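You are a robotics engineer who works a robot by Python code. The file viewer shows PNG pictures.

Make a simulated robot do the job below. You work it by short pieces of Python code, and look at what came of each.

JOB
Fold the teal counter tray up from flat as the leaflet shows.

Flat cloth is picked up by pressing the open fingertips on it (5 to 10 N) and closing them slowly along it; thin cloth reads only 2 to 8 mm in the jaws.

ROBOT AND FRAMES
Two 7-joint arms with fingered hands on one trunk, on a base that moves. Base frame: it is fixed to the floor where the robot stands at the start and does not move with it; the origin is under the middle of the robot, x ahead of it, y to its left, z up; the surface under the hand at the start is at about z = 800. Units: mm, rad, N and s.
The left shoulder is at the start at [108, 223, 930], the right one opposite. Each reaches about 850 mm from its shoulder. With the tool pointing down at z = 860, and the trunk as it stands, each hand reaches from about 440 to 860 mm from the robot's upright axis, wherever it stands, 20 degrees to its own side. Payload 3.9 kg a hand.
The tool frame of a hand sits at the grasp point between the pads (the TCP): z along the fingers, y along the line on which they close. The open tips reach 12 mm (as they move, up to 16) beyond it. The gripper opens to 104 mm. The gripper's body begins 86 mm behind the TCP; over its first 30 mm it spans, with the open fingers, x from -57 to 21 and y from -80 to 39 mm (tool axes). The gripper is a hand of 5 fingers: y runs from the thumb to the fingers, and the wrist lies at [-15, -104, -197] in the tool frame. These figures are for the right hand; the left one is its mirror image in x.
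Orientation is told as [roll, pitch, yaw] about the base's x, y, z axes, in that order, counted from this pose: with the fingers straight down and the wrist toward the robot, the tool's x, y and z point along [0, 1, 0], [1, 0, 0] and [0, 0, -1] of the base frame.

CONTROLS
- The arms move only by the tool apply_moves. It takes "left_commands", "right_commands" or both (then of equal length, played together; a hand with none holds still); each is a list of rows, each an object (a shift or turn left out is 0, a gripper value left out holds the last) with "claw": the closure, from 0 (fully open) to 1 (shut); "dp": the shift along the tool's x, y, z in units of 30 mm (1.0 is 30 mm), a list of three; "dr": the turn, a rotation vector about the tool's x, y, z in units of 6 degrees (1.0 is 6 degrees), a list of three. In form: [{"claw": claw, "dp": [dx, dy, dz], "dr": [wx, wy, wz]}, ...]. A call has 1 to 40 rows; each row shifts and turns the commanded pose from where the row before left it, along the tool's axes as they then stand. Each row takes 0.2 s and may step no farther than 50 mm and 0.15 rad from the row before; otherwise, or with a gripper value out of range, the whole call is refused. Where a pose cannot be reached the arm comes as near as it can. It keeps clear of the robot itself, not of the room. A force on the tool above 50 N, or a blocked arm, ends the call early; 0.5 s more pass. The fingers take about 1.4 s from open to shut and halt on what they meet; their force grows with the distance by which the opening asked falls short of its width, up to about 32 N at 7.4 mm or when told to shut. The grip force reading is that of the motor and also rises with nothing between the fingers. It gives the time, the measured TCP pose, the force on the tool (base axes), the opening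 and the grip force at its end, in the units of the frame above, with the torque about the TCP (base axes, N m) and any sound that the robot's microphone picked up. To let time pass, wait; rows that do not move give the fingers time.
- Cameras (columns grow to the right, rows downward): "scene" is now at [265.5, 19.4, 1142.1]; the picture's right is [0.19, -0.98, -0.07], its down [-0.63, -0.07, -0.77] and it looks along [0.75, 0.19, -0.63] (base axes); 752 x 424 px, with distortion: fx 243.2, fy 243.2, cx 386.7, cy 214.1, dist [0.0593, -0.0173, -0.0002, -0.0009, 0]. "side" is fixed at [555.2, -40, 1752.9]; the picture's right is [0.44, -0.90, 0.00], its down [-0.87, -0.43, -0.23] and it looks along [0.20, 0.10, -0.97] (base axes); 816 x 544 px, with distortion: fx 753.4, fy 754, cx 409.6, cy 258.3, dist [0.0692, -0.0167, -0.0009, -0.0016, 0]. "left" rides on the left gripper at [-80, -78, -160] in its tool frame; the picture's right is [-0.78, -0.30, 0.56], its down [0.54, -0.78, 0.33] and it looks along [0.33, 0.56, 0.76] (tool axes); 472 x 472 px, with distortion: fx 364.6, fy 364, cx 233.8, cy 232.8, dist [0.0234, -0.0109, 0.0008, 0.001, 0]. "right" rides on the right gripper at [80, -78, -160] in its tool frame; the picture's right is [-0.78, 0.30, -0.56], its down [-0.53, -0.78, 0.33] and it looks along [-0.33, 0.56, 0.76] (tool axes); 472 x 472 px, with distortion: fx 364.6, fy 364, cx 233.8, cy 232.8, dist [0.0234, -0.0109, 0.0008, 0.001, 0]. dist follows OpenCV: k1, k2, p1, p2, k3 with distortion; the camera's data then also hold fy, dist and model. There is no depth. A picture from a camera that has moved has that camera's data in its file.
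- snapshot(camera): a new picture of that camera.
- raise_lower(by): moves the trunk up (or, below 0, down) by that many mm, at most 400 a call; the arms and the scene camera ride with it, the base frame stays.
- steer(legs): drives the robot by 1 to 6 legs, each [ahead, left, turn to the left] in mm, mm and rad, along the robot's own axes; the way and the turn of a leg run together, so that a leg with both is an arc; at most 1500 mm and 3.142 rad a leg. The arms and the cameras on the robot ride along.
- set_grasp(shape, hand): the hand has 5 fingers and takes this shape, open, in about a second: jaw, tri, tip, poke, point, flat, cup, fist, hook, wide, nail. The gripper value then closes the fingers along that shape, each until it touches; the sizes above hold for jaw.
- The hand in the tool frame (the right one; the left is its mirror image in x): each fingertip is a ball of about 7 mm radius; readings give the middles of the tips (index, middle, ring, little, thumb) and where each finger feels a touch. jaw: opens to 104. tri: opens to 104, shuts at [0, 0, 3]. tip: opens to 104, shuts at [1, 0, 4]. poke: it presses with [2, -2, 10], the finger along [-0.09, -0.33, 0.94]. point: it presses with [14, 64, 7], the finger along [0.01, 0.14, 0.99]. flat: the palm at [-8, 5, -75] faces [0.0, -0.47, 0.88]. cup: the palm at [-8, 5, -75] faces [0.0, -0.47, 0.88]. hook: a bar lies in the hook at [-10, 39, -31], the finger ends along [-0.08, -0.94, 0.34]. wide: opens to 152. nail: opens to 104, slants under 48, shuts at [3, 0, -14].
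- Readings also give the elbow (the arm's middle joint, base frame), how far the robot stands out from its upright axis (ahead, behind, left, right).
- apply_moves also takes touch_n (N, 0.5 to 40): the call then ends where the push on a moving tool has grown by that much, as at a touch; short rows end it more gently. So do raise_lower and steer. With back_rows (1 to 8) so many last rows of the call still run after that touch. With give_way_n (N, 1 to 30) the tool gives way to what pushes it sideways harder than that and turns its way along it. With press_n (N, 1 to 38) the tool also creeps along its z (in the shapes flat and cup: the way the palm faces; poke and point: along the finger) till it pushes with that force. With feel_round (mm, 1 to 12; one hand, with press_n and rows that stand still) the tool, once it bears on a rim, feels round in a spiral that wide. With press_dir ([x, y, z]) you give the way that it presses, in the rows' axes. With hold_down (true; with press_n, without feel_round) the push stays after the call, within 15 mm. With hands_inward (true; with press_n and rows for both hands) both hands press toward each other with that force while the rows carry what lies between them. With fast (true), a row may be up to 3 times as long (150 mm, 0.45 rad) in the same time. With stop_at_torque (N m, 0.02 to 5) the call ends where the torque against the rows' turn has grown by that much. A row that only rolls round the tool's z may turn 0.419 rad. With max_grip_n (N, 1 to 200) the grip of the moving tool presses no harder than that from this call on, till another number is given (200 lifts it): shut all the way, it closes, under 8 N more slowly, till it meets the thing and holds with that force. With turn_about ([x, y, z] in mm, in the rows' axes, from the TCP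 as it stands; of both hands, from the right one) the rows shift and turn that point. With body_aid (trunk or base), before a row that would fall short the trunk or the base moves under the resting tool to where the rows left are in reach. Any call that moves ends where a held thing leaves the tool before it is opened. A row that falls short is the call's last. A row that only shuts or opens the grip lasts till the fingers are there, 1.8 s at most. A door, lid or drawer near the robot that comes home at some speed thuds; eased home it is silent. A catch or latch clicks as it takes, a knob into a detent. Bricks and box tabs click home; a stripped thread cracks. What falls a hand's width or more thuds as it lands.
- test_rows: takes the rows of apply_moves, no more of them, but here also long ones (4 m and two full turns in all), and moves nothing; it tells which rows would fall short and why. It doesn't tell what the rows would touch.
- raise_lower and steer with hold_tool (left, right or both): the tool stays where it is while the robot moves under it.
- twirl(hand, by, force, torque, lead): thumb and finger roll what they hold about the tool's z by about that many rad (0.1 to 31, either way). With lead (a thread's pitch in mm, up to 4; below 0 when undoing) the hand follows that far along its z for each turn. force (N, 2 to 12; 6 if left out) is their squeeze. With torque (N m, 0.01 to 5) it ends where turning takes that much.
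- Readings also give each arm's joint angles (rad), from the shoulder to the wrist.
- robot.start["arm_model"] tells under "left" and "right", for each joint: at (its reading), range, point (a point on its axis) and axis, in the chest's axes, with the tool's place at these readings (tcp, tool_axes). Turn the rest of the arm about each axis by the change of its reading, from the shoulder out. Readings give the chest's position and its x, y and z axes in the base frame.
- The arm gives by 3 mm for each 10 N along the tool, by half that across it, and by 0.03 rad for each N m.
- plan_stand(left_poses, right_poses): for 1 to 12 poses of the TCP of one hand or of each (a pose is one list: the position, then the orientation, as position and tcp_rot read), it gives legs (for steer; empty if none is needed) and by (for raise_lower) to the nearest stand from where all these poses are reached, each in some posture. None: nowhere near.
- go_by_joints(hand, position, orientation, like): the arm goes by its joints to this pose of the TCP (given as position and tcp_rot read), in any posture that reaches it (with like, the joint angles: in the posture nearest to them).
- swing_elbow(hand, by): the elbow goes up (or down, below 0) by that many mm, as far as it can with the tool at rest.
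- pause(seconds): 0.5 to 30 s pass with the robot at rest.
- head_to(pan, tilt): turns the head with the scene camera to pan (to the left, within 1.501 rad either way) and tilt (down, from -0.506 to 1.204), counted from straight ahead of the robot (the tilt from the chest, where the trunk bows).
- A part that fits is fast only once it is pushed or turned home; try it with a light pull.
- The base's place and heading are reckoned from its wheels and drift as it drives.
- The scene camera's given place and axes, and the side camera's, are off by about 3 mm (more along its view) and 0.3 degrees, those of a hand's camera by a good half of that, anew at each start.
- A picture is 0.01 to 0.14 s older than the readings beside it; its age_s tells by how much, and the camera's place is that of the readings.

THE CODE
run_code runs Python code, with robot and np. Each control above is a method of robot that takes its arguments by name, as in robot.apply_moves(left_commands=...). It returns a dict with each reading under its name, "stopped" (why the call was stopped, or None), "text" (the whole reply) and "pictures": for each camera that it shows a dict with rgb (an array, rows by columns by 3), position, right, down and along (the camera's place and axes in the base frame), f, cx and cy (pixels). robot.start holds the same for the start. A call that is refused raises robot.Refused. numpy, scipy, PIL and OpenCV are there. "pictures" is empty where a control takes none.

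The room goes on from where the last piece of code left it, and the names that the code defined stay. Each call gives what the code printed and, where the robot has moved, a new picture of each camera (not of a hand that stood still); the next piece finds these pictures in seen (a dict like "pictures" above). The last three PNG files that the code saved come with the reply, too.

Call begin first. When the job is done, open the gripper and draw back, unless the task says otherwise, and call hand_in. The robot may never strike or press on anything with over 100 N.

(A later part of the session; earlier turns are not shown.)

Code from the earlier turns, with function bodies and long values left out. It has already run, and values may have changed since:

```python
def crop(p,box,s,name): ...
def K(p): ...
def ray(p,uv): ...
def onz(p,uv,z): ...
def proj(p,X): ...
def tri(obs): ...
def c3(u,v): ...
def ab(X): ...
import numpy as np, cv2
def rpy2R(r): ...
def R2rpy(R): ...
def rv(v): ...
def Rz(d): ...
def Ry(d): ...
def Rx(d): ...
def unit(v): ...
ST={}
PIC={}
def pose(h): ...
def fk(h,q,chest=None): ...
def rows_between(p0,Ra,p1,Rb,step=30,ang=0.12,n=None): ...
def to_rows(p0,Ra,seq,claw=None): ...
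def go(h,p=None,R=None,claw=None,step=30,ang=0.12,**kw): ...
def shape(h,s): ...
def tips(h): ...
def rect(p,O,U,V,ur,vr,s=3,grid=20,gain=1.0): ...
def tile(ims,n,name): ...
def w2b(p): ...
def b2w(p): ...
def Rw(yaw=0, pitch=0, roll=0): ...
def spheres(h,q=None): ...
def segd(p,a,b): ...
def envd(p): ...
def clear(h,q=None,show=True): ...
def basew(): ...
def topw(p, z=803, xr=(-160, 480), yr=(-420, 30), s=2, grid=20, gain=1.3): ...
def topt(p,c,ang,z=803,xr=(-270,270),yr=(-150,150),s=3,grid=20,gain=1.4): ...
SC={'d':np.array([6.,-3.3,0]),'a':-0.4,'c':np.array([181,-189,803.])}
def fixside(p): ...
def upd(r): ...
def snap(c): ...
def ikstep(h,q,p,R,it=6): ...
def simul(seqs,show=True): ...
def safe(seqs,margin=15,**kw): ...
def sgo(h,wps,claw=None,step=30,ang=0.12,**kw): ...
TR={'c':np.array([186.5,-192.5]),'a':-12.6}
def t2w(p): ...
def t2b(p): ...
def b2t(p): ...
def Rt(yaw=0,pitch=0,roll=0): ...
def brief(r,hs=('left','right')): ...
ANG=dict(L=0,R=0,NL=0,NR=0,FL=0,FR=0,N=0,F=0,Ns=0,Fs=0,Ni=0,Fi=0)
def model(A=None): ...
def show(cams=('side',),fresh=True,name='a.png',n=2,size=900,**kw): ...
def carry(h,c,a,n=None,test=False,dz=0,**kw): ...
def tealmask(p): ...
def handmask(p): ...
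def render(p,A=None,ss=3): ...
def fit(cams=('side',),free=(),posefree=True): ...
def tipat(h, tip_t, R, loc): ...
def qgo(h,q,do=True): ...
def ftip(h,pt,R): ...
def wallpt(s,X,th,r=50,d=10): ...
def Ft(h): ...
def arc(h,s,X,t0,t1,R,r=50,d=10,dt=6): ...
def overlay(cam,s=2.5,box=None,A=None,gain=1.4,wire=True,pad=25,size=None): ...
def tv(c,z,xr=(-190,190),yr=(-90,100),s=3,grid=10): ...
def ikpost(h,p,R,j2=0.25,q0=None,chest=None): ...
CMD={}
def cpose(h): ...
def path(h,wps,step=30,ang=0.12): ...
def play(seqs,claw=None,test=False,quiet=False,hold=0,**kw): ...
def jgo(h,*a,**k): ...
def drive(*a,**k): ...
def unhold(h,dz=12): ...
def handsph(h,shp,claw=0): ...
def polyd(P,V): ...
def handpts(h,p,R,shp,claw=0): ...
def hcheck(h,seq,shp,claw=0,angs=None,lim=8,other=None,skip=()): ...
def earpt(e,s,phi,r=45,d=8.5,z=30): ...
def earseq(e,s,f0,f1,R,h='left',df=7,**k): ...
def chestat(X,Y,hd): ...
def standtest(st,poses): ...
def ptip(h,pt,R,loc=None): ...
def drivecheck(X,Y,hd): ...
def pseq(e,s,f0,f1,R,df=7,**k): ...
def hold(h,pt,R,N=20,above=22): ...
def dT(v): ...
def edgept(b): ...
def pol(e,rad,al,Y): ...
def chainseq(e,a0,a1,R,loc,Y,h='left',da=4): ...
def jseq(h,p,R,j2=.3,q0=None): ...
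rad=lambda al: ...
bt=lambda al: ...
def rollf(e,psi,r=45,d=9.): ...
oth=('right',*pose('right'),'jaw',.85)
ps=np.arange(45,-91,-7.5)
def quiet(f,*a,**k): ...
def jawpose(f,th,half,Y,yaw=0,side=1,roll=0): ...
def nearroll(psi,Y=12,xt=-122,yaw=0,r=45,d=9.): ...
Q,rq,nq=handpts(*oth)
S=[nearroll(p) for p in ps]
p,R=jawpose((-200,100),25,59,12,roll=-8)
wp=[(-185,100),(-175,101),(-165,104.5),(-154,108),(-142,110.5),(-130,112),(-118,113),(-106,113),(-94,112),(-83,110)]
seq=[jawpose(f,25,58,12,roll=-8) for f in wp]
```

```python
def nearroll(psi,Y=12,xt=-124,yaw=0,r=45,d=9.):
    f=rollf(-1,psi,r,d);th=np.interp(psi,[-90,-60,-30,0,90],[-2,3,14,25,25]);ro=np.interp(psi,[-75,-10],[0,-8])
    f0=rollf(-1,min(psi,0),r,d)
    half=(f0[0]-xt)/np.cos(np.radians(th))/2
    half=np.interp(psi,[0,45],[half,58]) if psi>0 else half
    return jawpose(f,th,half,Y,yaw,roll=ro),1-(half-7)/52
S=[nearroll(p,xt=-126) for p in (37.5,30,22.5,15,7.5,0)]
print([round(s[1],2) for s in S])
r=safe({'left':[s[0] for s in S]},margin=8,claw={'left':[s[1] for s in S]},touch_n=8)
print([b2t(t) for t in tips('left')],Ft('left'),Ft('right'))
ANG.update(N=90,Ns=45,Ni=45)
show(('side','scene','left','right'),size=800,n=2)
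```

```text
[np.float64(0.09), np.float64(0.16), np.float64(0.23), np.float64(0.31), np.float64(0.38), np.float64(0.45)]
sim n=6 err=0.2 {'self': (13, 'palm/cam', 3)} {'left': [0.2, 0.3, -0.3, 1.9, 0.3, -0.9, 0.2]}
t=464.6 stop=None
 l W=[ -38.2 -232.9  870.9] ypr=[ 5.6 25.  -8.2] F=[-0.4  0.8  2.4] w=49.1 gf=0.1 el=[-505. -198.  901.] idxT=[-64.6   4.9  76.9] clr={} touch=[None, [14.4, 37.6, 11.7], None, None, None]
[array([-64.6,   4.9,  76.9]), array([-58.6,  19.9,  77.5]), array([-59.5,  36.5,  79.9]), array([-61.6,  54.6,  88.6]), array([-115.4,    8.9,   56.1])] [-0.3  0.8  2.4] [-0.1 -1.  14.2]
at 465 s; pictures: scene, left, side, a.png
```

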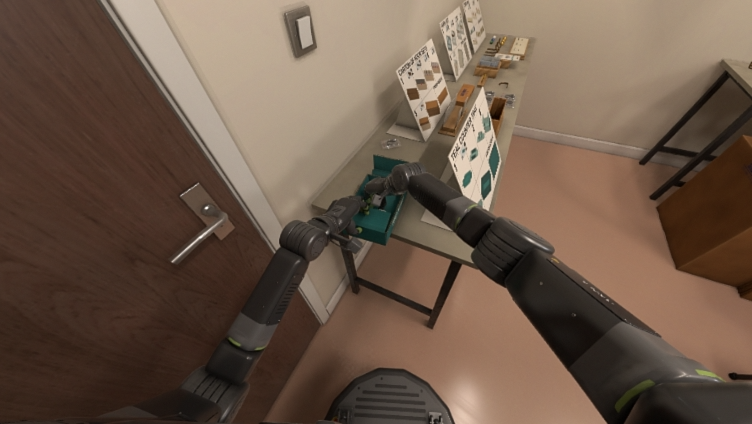

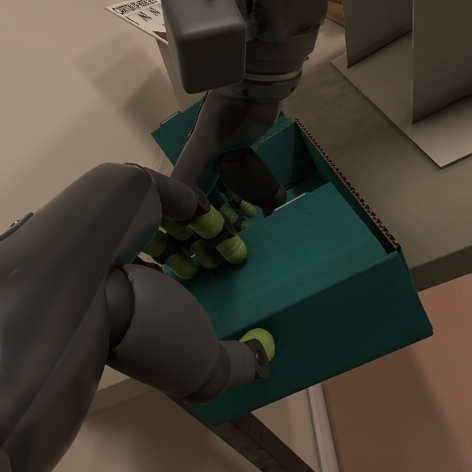

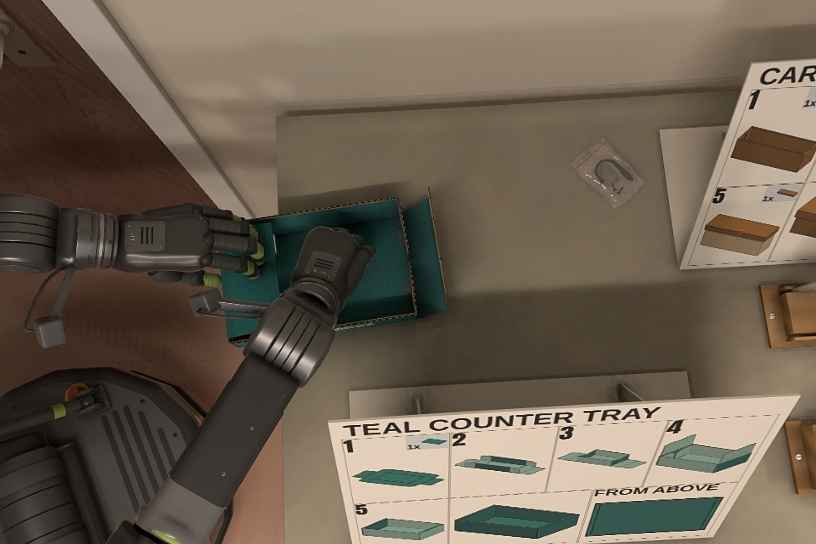

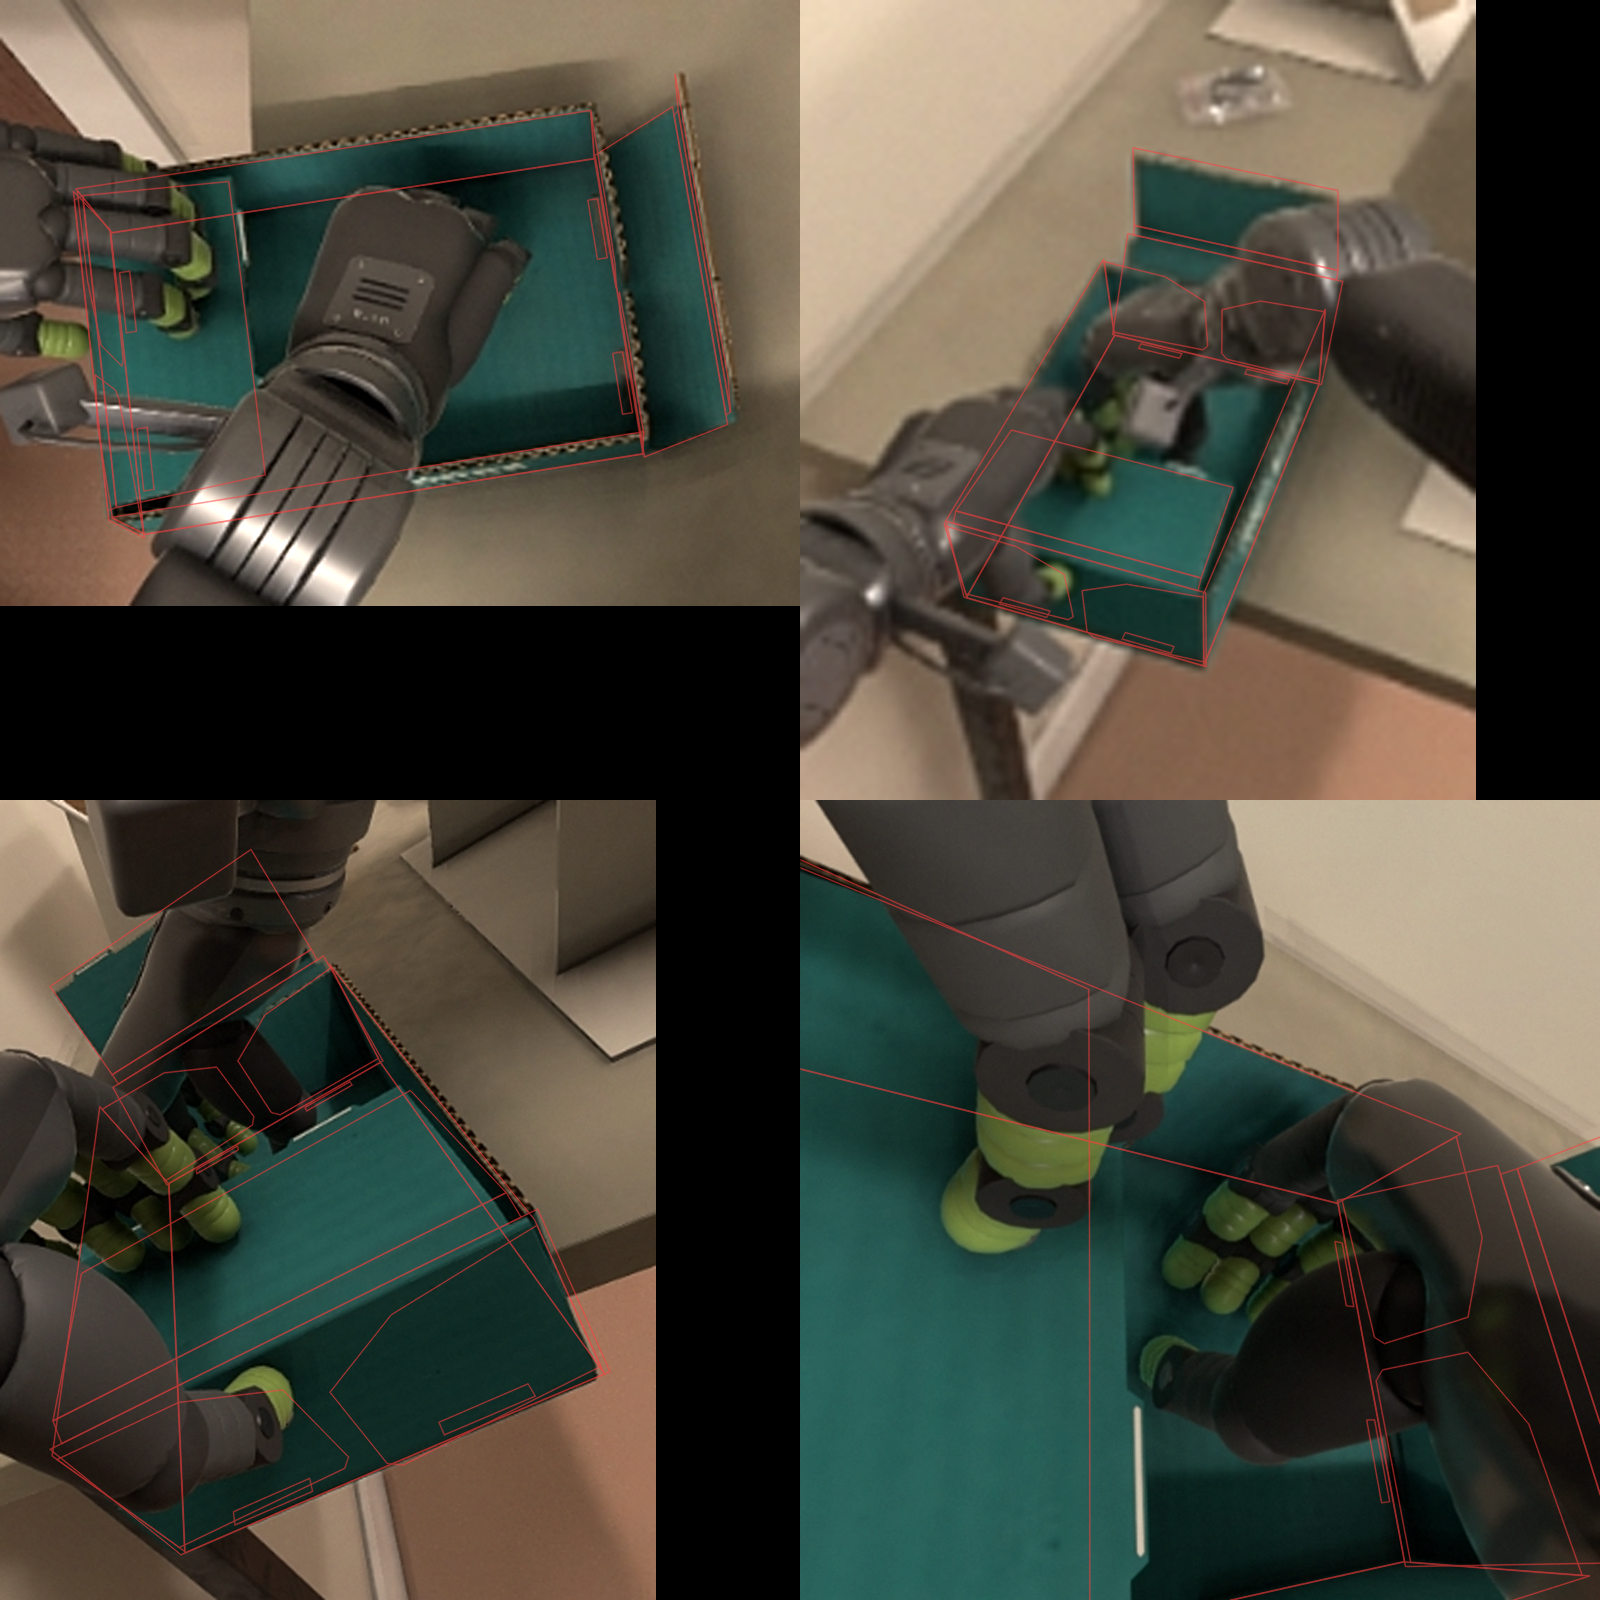

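```python
print(np.array(ST['left_fingertips']))
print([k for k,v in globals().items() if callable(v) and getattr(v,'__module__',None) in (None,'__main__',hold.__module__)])
def crop(cam,box,s,g=1.8,step=10):
    im=cv2.resize(PIC[cam]['rgb'][box[1]:box[3],box[0]:box[2]],None,fx=s,fy=s,interpolation=cv2.INTER_CUBIC)
    im=np.clip(im*float(g),0,255).astype('u1')
    for x in range((box[0]//step+1)*step,box[2],step):
        X=int((x-box[0]+.5)*s);cv2.line(im,(X,0),(X,8),(255,255,0),1)
        if x%(2*step)==0: cv2.putText(im,str(x),(X-14,22),0,.45,(255,255,0),1)
    for y in range((box[1]//step+1)*step,box[3],step):
        Y=int((y-box[1]+.5)*s);cv2.line(im,(0,Y),(8,Y),(255,255,0),1)
        if y%(2*step)==0: cv2.putText(im,str(y),(10,Y+5),0,.45,(255,255,0),1)
    return im
tile([crop('left',(230,160,450,380),4.5),crop('side',(195,210,335,355),6.8)],2,'a.png')
```

```text
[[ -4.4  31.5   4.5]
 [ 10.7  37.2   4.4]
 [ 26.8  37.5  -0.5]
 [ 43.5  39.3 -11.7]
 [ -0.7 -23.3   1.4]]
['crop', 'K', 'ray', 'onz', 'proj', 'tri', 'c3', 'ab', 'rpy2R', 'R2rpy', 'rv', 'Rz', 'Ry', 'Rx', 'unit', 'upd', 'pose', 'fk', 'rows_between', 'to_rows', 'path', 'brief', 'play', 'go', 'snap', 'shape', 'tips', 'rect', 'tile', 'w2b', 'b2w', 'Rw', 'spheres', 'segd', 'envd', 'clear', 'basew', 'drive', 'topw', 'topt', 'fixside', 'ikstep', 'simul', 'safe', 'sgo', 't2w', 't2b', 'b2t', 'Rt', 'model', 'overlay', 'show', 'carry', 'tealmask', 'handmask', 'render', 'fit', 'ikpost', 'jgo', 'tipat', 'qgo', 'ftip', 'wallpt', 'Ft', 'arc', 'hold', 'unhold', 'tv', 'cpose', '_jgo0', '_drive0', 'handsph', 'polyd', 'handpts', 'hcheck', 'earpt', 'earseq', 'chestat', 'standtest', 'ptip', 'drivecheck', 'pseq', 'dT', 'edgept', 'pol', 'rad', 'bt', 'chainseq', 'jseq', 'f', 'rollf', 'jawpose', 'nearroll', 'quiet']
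at 465 s; pictures: a.png
```

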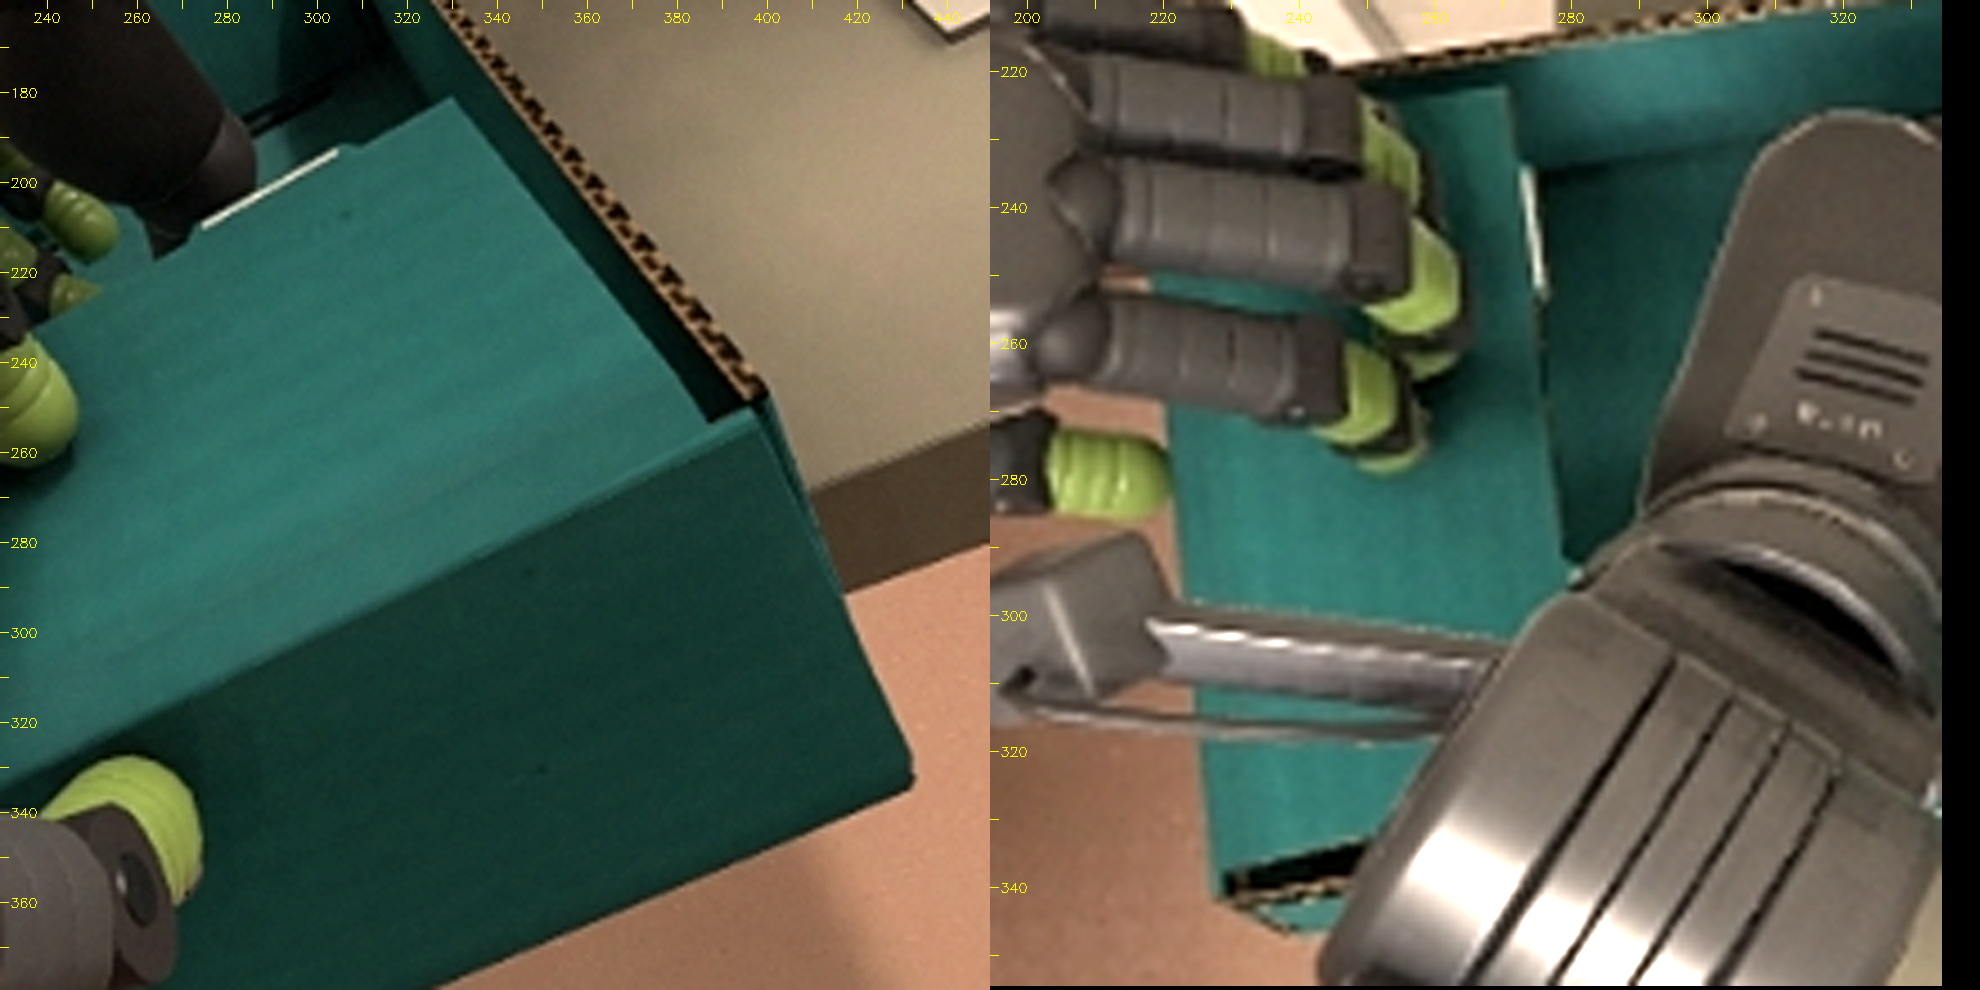

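```python
def rayd(p,uv):
    Kk=np.array([[p['f'],0,p['cx']],[0,p.get('fy',p['f']),p['cy']],[0,0,1.]])
    x,y=cv2.undistortPoints(np.array([[uv]],float),Kk,np.array(p['dist'],float))[0,0]
    return np.array(p['position'],float),unit(x*np.array(p['right'])+y*np.array(p['down'])+np.array(p['along']))
def trit(*obs):
    A=np.zeros((3,3));b=np.zeros(3);L=[]
    for c,uv in obs:
        o,d=rayd(PIC[c] if isinstance(c,str) else c,uv);M=np.eye(3)-np.outer(d,d);A+=M;b+=M@o;L.append((o,M))
    X=np.linalg.solve(A,b);return np.round(b2t(X),1),[round(float(np.linalg.norm(M@(X-o))),1) for o,M in L]
def atz(c,uv,z=None,ax=2):
    o,d=rayd(PIC[c],uv);a=b2t(o);dd=b2t(o+d)-a;return np.round(a+dd*(z-a[ax])/dd[ax],1)
print('wall top right',trit(('left',(396,251)),('side',(227.5,341))))
print('bottom right corner at z=-2',atz('left',(432,334),-2))
print('wall top at Y=-70.5',atz('left',(396,251),-70.5,1))
print('thumb in side',proj(PIC['side'],tips('left')[4:5]),'in left',proj(PIC['left'],tips('left')[4:5]),'idx',proj(PIC['side'],tips('left')[0:1]),proj(PIC['left'],tips('left')[0:1]))
print('free right corner',atz('left',(330,181),70),'free left corner',atz('side',(270,222.5),70))
```

```text
wall top right (array([-111.1,  -67.9,   64.6]), [0.5, 0.5])
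bottom right corner at z=-2 [-109.8  -66.6   -2. ]
wall top at Y=-70.5 [-92.  -70.5  46.2]
thumb in side [[218.9 279. ]] in left [[258.7 339.6]] idx [[258.2 272. ]] [[235.  248.8]]
free right corner [-38.3 -61.5  70. ] free left corner [-44.8  65.   70. ]
at 465 s; pictures: none, as the robot has not moved
```

```python
d=Rz(TR['a'])@np.array([4.,1.5,0]);TR['c']=TR['c']+d[:2];SC['d']=SC['d']+d
def TP(h='left'): return np.array(ST[h+'_fingertips'],float)
def bythumb(t,th,ro,Y,loc=None):
    R=Rt(0,th,ro);loc=TP()[4] if loc is None else loc
    return t2b([t[0],Y,t[1]])-R@loc,R
def rep(h='left'):
    T=[np.round(b2t(t),1).tolist() for t in tips(h)]
    print('tips',T,'F',Ft(h),'Fr',Ft('right' if h=='left' else 'left'),'w',ST[h+'_grip_width'],'tool y',TP(h)[:,1])
rep()
t0=b2t(tips('left')[4])
seq=[bythumb((t0[0]-.5,z),th,ro,t0[1]) for z,th,ro in ((53,23.5,-7.5),(50,22,-7),(47,20.5,-6.5),(44,19,-6),(41,17.5,-5.5),(38,16,-5))]
for p,R in seq: print(b2t(p+R@TP()[1]))
r=safe({'left':seq},margin=8,touch_n=8)
rep()
ANG.update(N=90,Ns=60,Ni=60)
show(('side','scene','left','right'),size=800,n=2)
```

```text
tips [[-68.6, 3.4, 76.9], [-62.6, 18.4, 77.5], [-63.5, 35.0, 79.9], [-65.6, 53.1, 88.6], [-119.4, 7.4, 56.1]] F [-0.3  0.8  2.4] Fr [-0.1 -1.  14.2] w 49.1 tool y [ 31.5  37.2  37.5  39.3 -23.3]
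[-62.6  18.3  73. ]
[-62.2  18.3  68.6]
[-61.7  18.3  64.2]
[-61.3  18.4  59.7]
[-61.   18.4  55.3]
[-60.6  18.5  50.8]
sim n=6 err=0.1 {'self': (13, 'palm/cam', 0)} {'left': [0.3, 0.2, -0.4, 1.8, 0.3, -1.1, 0.2]}
t=466.6 stop=None
 l W=[ -38.1 -235.   848. ] ypr=[ 5.5 16.3 -5. ] F=[0.1 0.3 1.5] w=57.7 gf=0.0 el=[-478. -201.  903.] idxT=[-63.8  -0.7  51.1] clr={} touch=[None, [14.6, 34.8, 11.7], None, None, None]
tips [[-63.8, -0.7, 51.1], [-63.4, 17.0, 49.6], [-62.5, 32.9, 53.0], [-65.3, 50.7, 62.4], [-133.4, 6.4, 31.1]] F [0.2 0.2 1.5] Fr [-0.2 -2.3 14.1] w 57.7 tool y [ 35.7  35.7  37.5  37.5 -36.7]
at 467 s; pictures: scene, left, side, a.png
```

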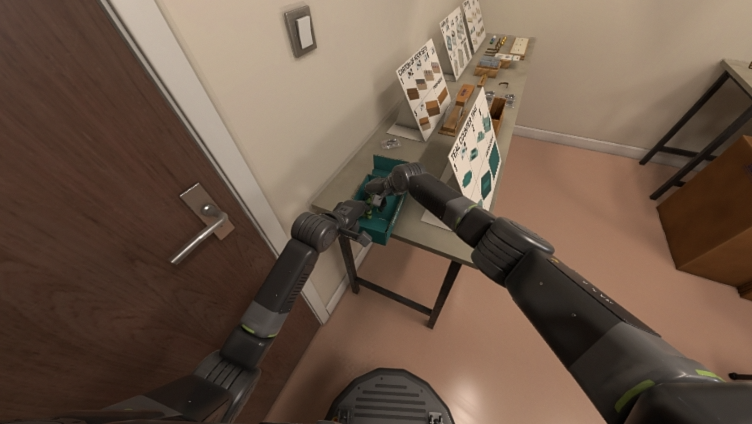

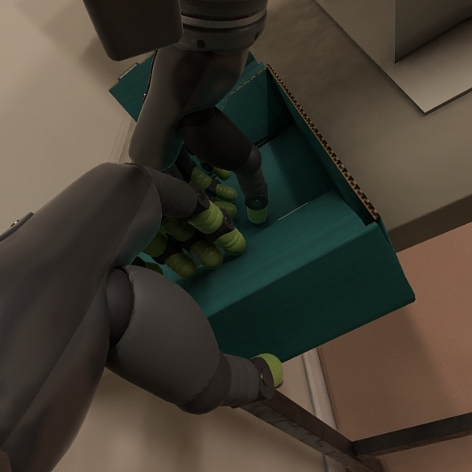

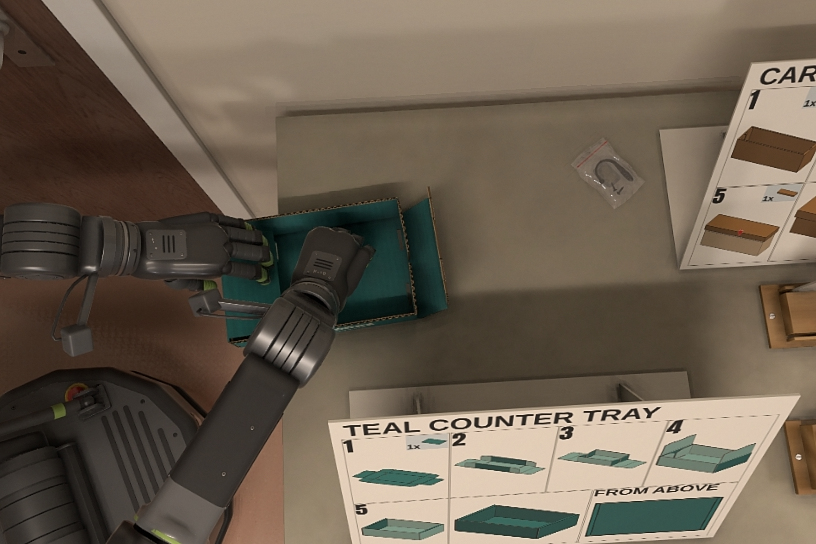

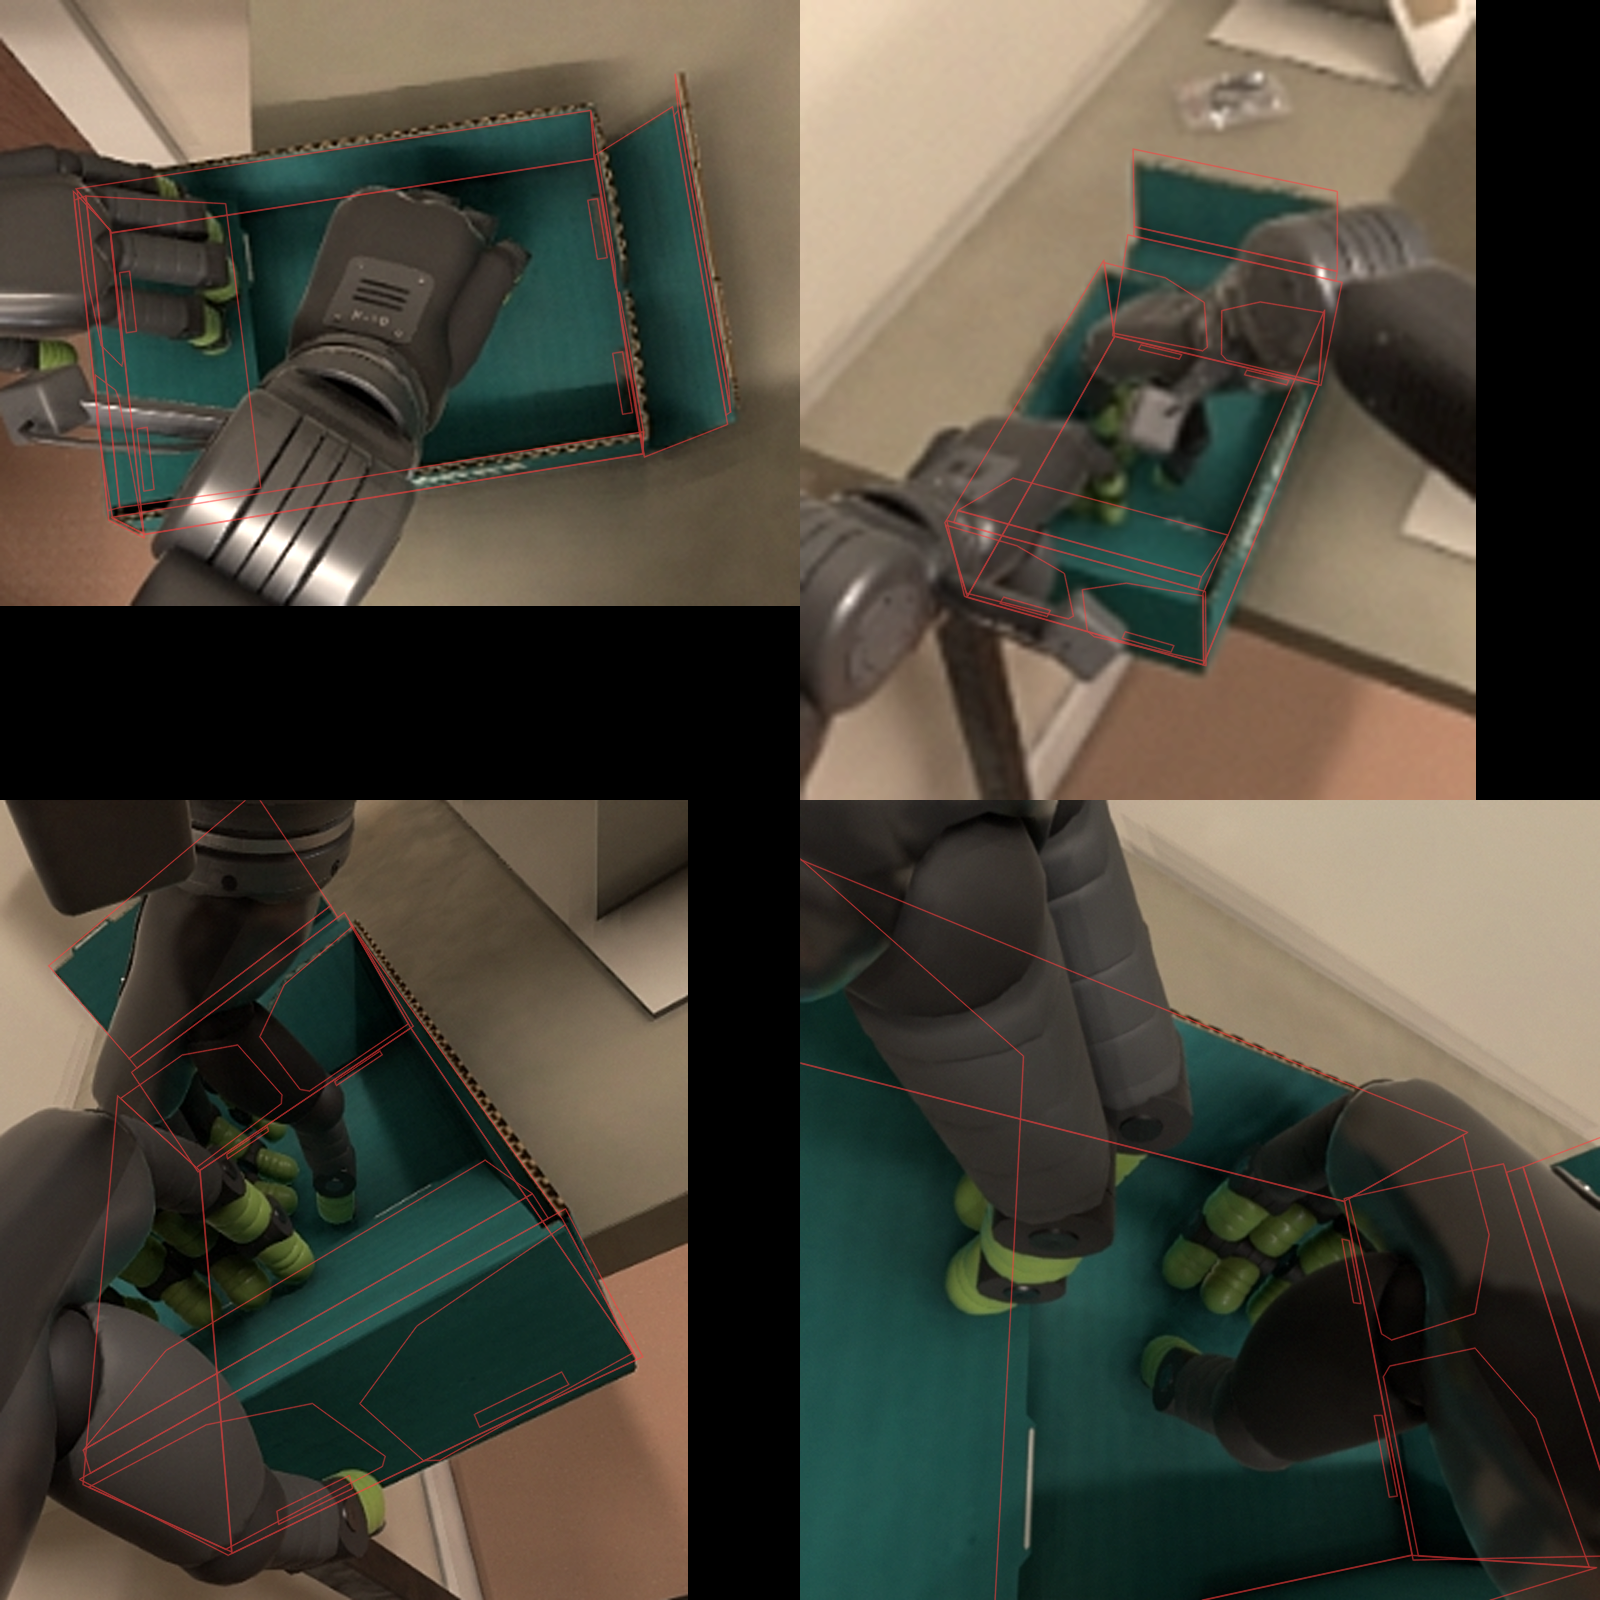

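```python
def rollpose(psi,th,ro,Y=7,xt=-120.5,r=44,d=8.7,B=(-110.5,62.5)):
    s=np.radians((90+psi)/2);p=np.radians(psi)
    f=np.array(B)+6.5*np.array([np.cos(s),np.sin(s)])+r*np.array([np.cos(p),np.sin(p)])+d*np.array([-np.sin(p),np.cos(p)])
    half=(f[0]-xt-3*np.sin(np.radians(th)))/np.cos(np.radians(th))/2
    R=Rt(0,th,ro)
    return (t2b([f[0],Y,f[1]])-R@np.array([0,half,5.]),R),1-(half-7)/52
S=[rollpose(-33,14,-4.5,xt=-126),rollpose(-40,12,-4,xt=-121.5),rollpose(-47,9,-3,xt=-121),rollpose(-55,6,-2,xt=-121)]
print([round(s[1],3) for s in S],[b2t(s[0][0]) for s in S],b2t(pose('left')[0]))
r=safe({'left':[s[0] for s in S]},margin=8,claw={'left':[s[1] for s in S]},touch_n=8,max_grip_n=10)
rep()
ANG.update(N=90,Ns=72,Ni=72)
show(('side','scene','left','right'),size=800,n=2,wire=False)
```

```text
[np.float64(0.519), np.float64(0.588), np.float64(0.624), np.float64(0.663)] [array([-95.4,   7.4,  46. ]), array([-94.1,   7.3,  42.6]), array([-95.1,   7.3,  39.4]), array([-96.8,   7.2,  35.8])] [-99.    6.1  44.2]
sim n=4 err=0.2 {'self': (15, 'wrist/cam', 3)} {'left': [0.4, 0.2, -0.4, 1.7, 0.2, -1.3, 0.2]}
t=467.9 stop=None
 l W=[ -36.4 -236.7  839.9] ypr=[ 5.6  6.1 -2.2] F=[1.6 0.5 1.8] w=41.0 gf=5.3 el=[-443. -195.  914.] idxT=[-69.8  -3.1  35.1] clr={} touch=[[-5.3, 23.8, 8.8], [13.0, 27.0, 10.1], None, None, None]
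tips [[-69.8, -3.1, 35.1], [-67.8, 16.0, 34.5], [-66.1, 31.5, 38.9], [-70.4, 47.3, 49.8], [-122.0, 3.5, 31.2]] F [1.7 0.3 1.8] Fr [-0.3 -2.1 15.5] w 41.0 tool y [ 27.4  29.4  31.6  28.5 -24.9]
at 468 s; pictures: scene, left, side, a.png
```

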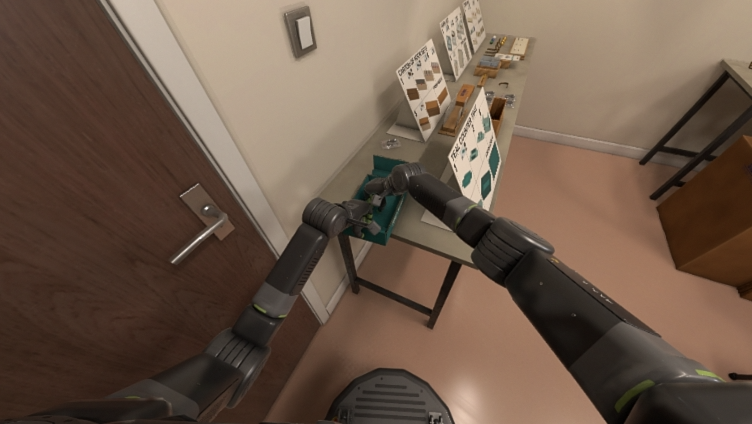

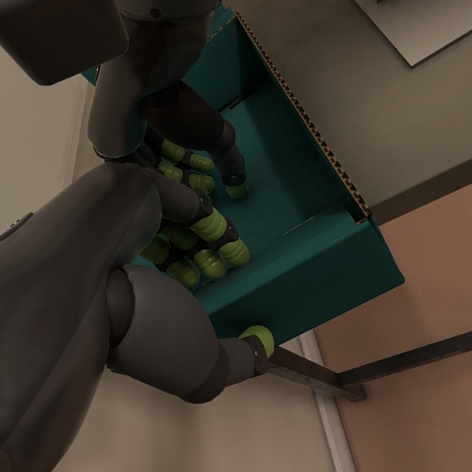

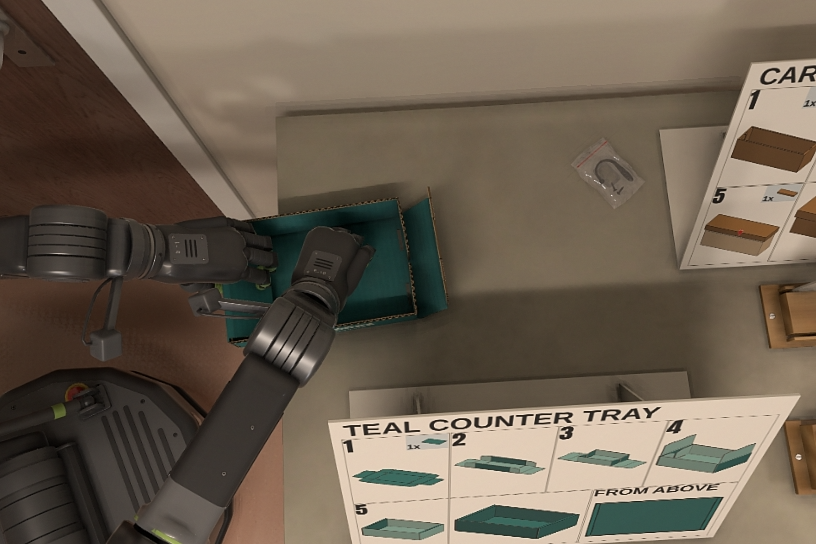

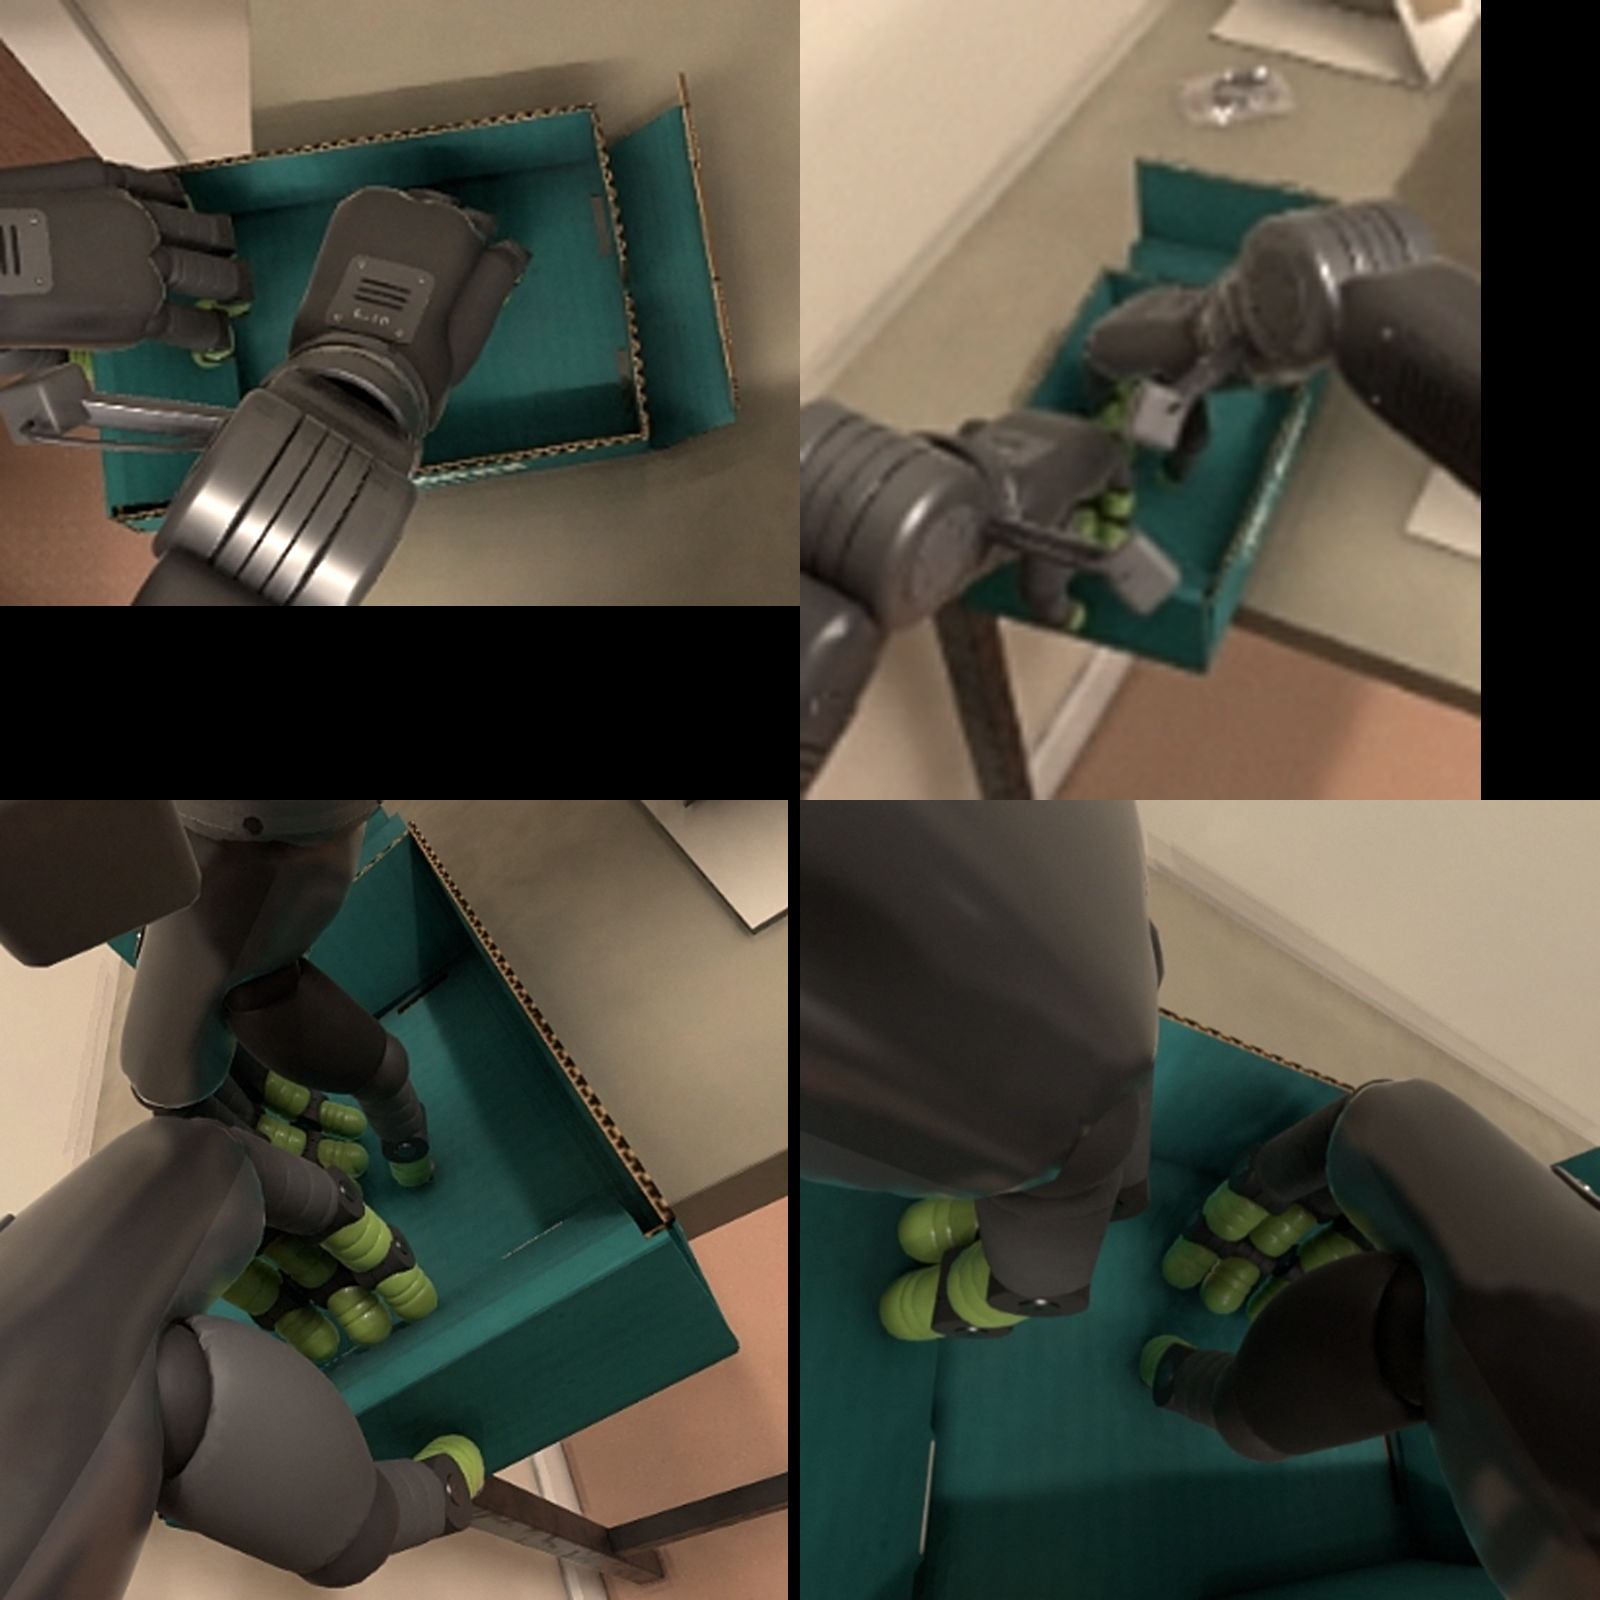

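```python
S=[rollpose(-61,4,-1.5,xt=-120.5),rollpose(-67,2,-1,xt=-120.5),rollpose(-73,1,0,xt=-120.5),rollpose(-80,0,0,xt=-120.5)]
print([round(s[1],3) for s in S],[b2t(s[0][0]) for s in S],b2t(pose('left')[0]))
r=safe({'left':[s[0] for s in S]},margin=8,claw={'left':[s[1] for s in S]},touch_n=10,max_grip_n=15,hold=1)
rep();print(r['text'][-400:])
ANG.update(N=90,Ns=82,Ni=82)
show(('left','right'),size=900,n=2,wire=False,gain=2,box=(0,0,472,472))
```

```text
[np.float64(0.701), np.float64(0.736), np.float64(0.773), np.float64(0.82)] [array([-98.1,   7.1,  33.3]), array([-99.8,   7.1,  31. ]), array([-101.8,    7. ,   28.6]), array([-104.2,    7. ,   26.2])] [-97.5   4.3  36.1]
sim n=4 err=0.3 {'self': (12, 'wrist/cam', 2)} {'left': [0.4, 0.2, -0.4, 1.7, 0.2, -1.4, 0.2]}
t=470.0 stop=None
 l W=[ -43.9 -236.4  830.7] ypr=[ 5.4  0.2 -0.2] F=[-0.4  0.1  4.2] w=27.2 gf=14.9 el=[-428. -194.  926.] idxT=[-86.2  -0.6  23.8] clr={} touch=[[-6.5, 14.5, 5.2], [11.0, 15.0, 4.5], None, None, [-0.5, -8.7, 1.4]]
tips [[-86.2, -0.6, 23.8], [-85.7, 16.7, 24.0], [-78.3, 32.4, 26.5], [-87.5, 48.7, 37.9], [-120.3, 3.8, 26.2]] F [-0.4  0.1  4.2] Fr [-0.2 -1.  13.5] w 27.2 tool y [ 18.7  19.2  26.6  17.4 -15.4]
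0.358]
right_elbow: [282.6, 129.9, 1062.4]
left joints allow a turn about the tool's z of: [2.443, -1.222]
trunk travel left (down, up): [-324.0, 67.0]
robot x, y, heading: [164.0, 469.1, -0.689]
stands out: [685.0, 353.0, 350.0, 283.0]
chest position: [145.8, 483.8, 1210.6]
chest axes: [[0.7751, -0.6316, -0.0172], [0.6317, 0.7752, -0.0002], [0.0135, -0.0107, 0.9999]]
head pan, tilt: [0.052, 0.85]
at 470 s; pictures: scene, left, side, a.png
```

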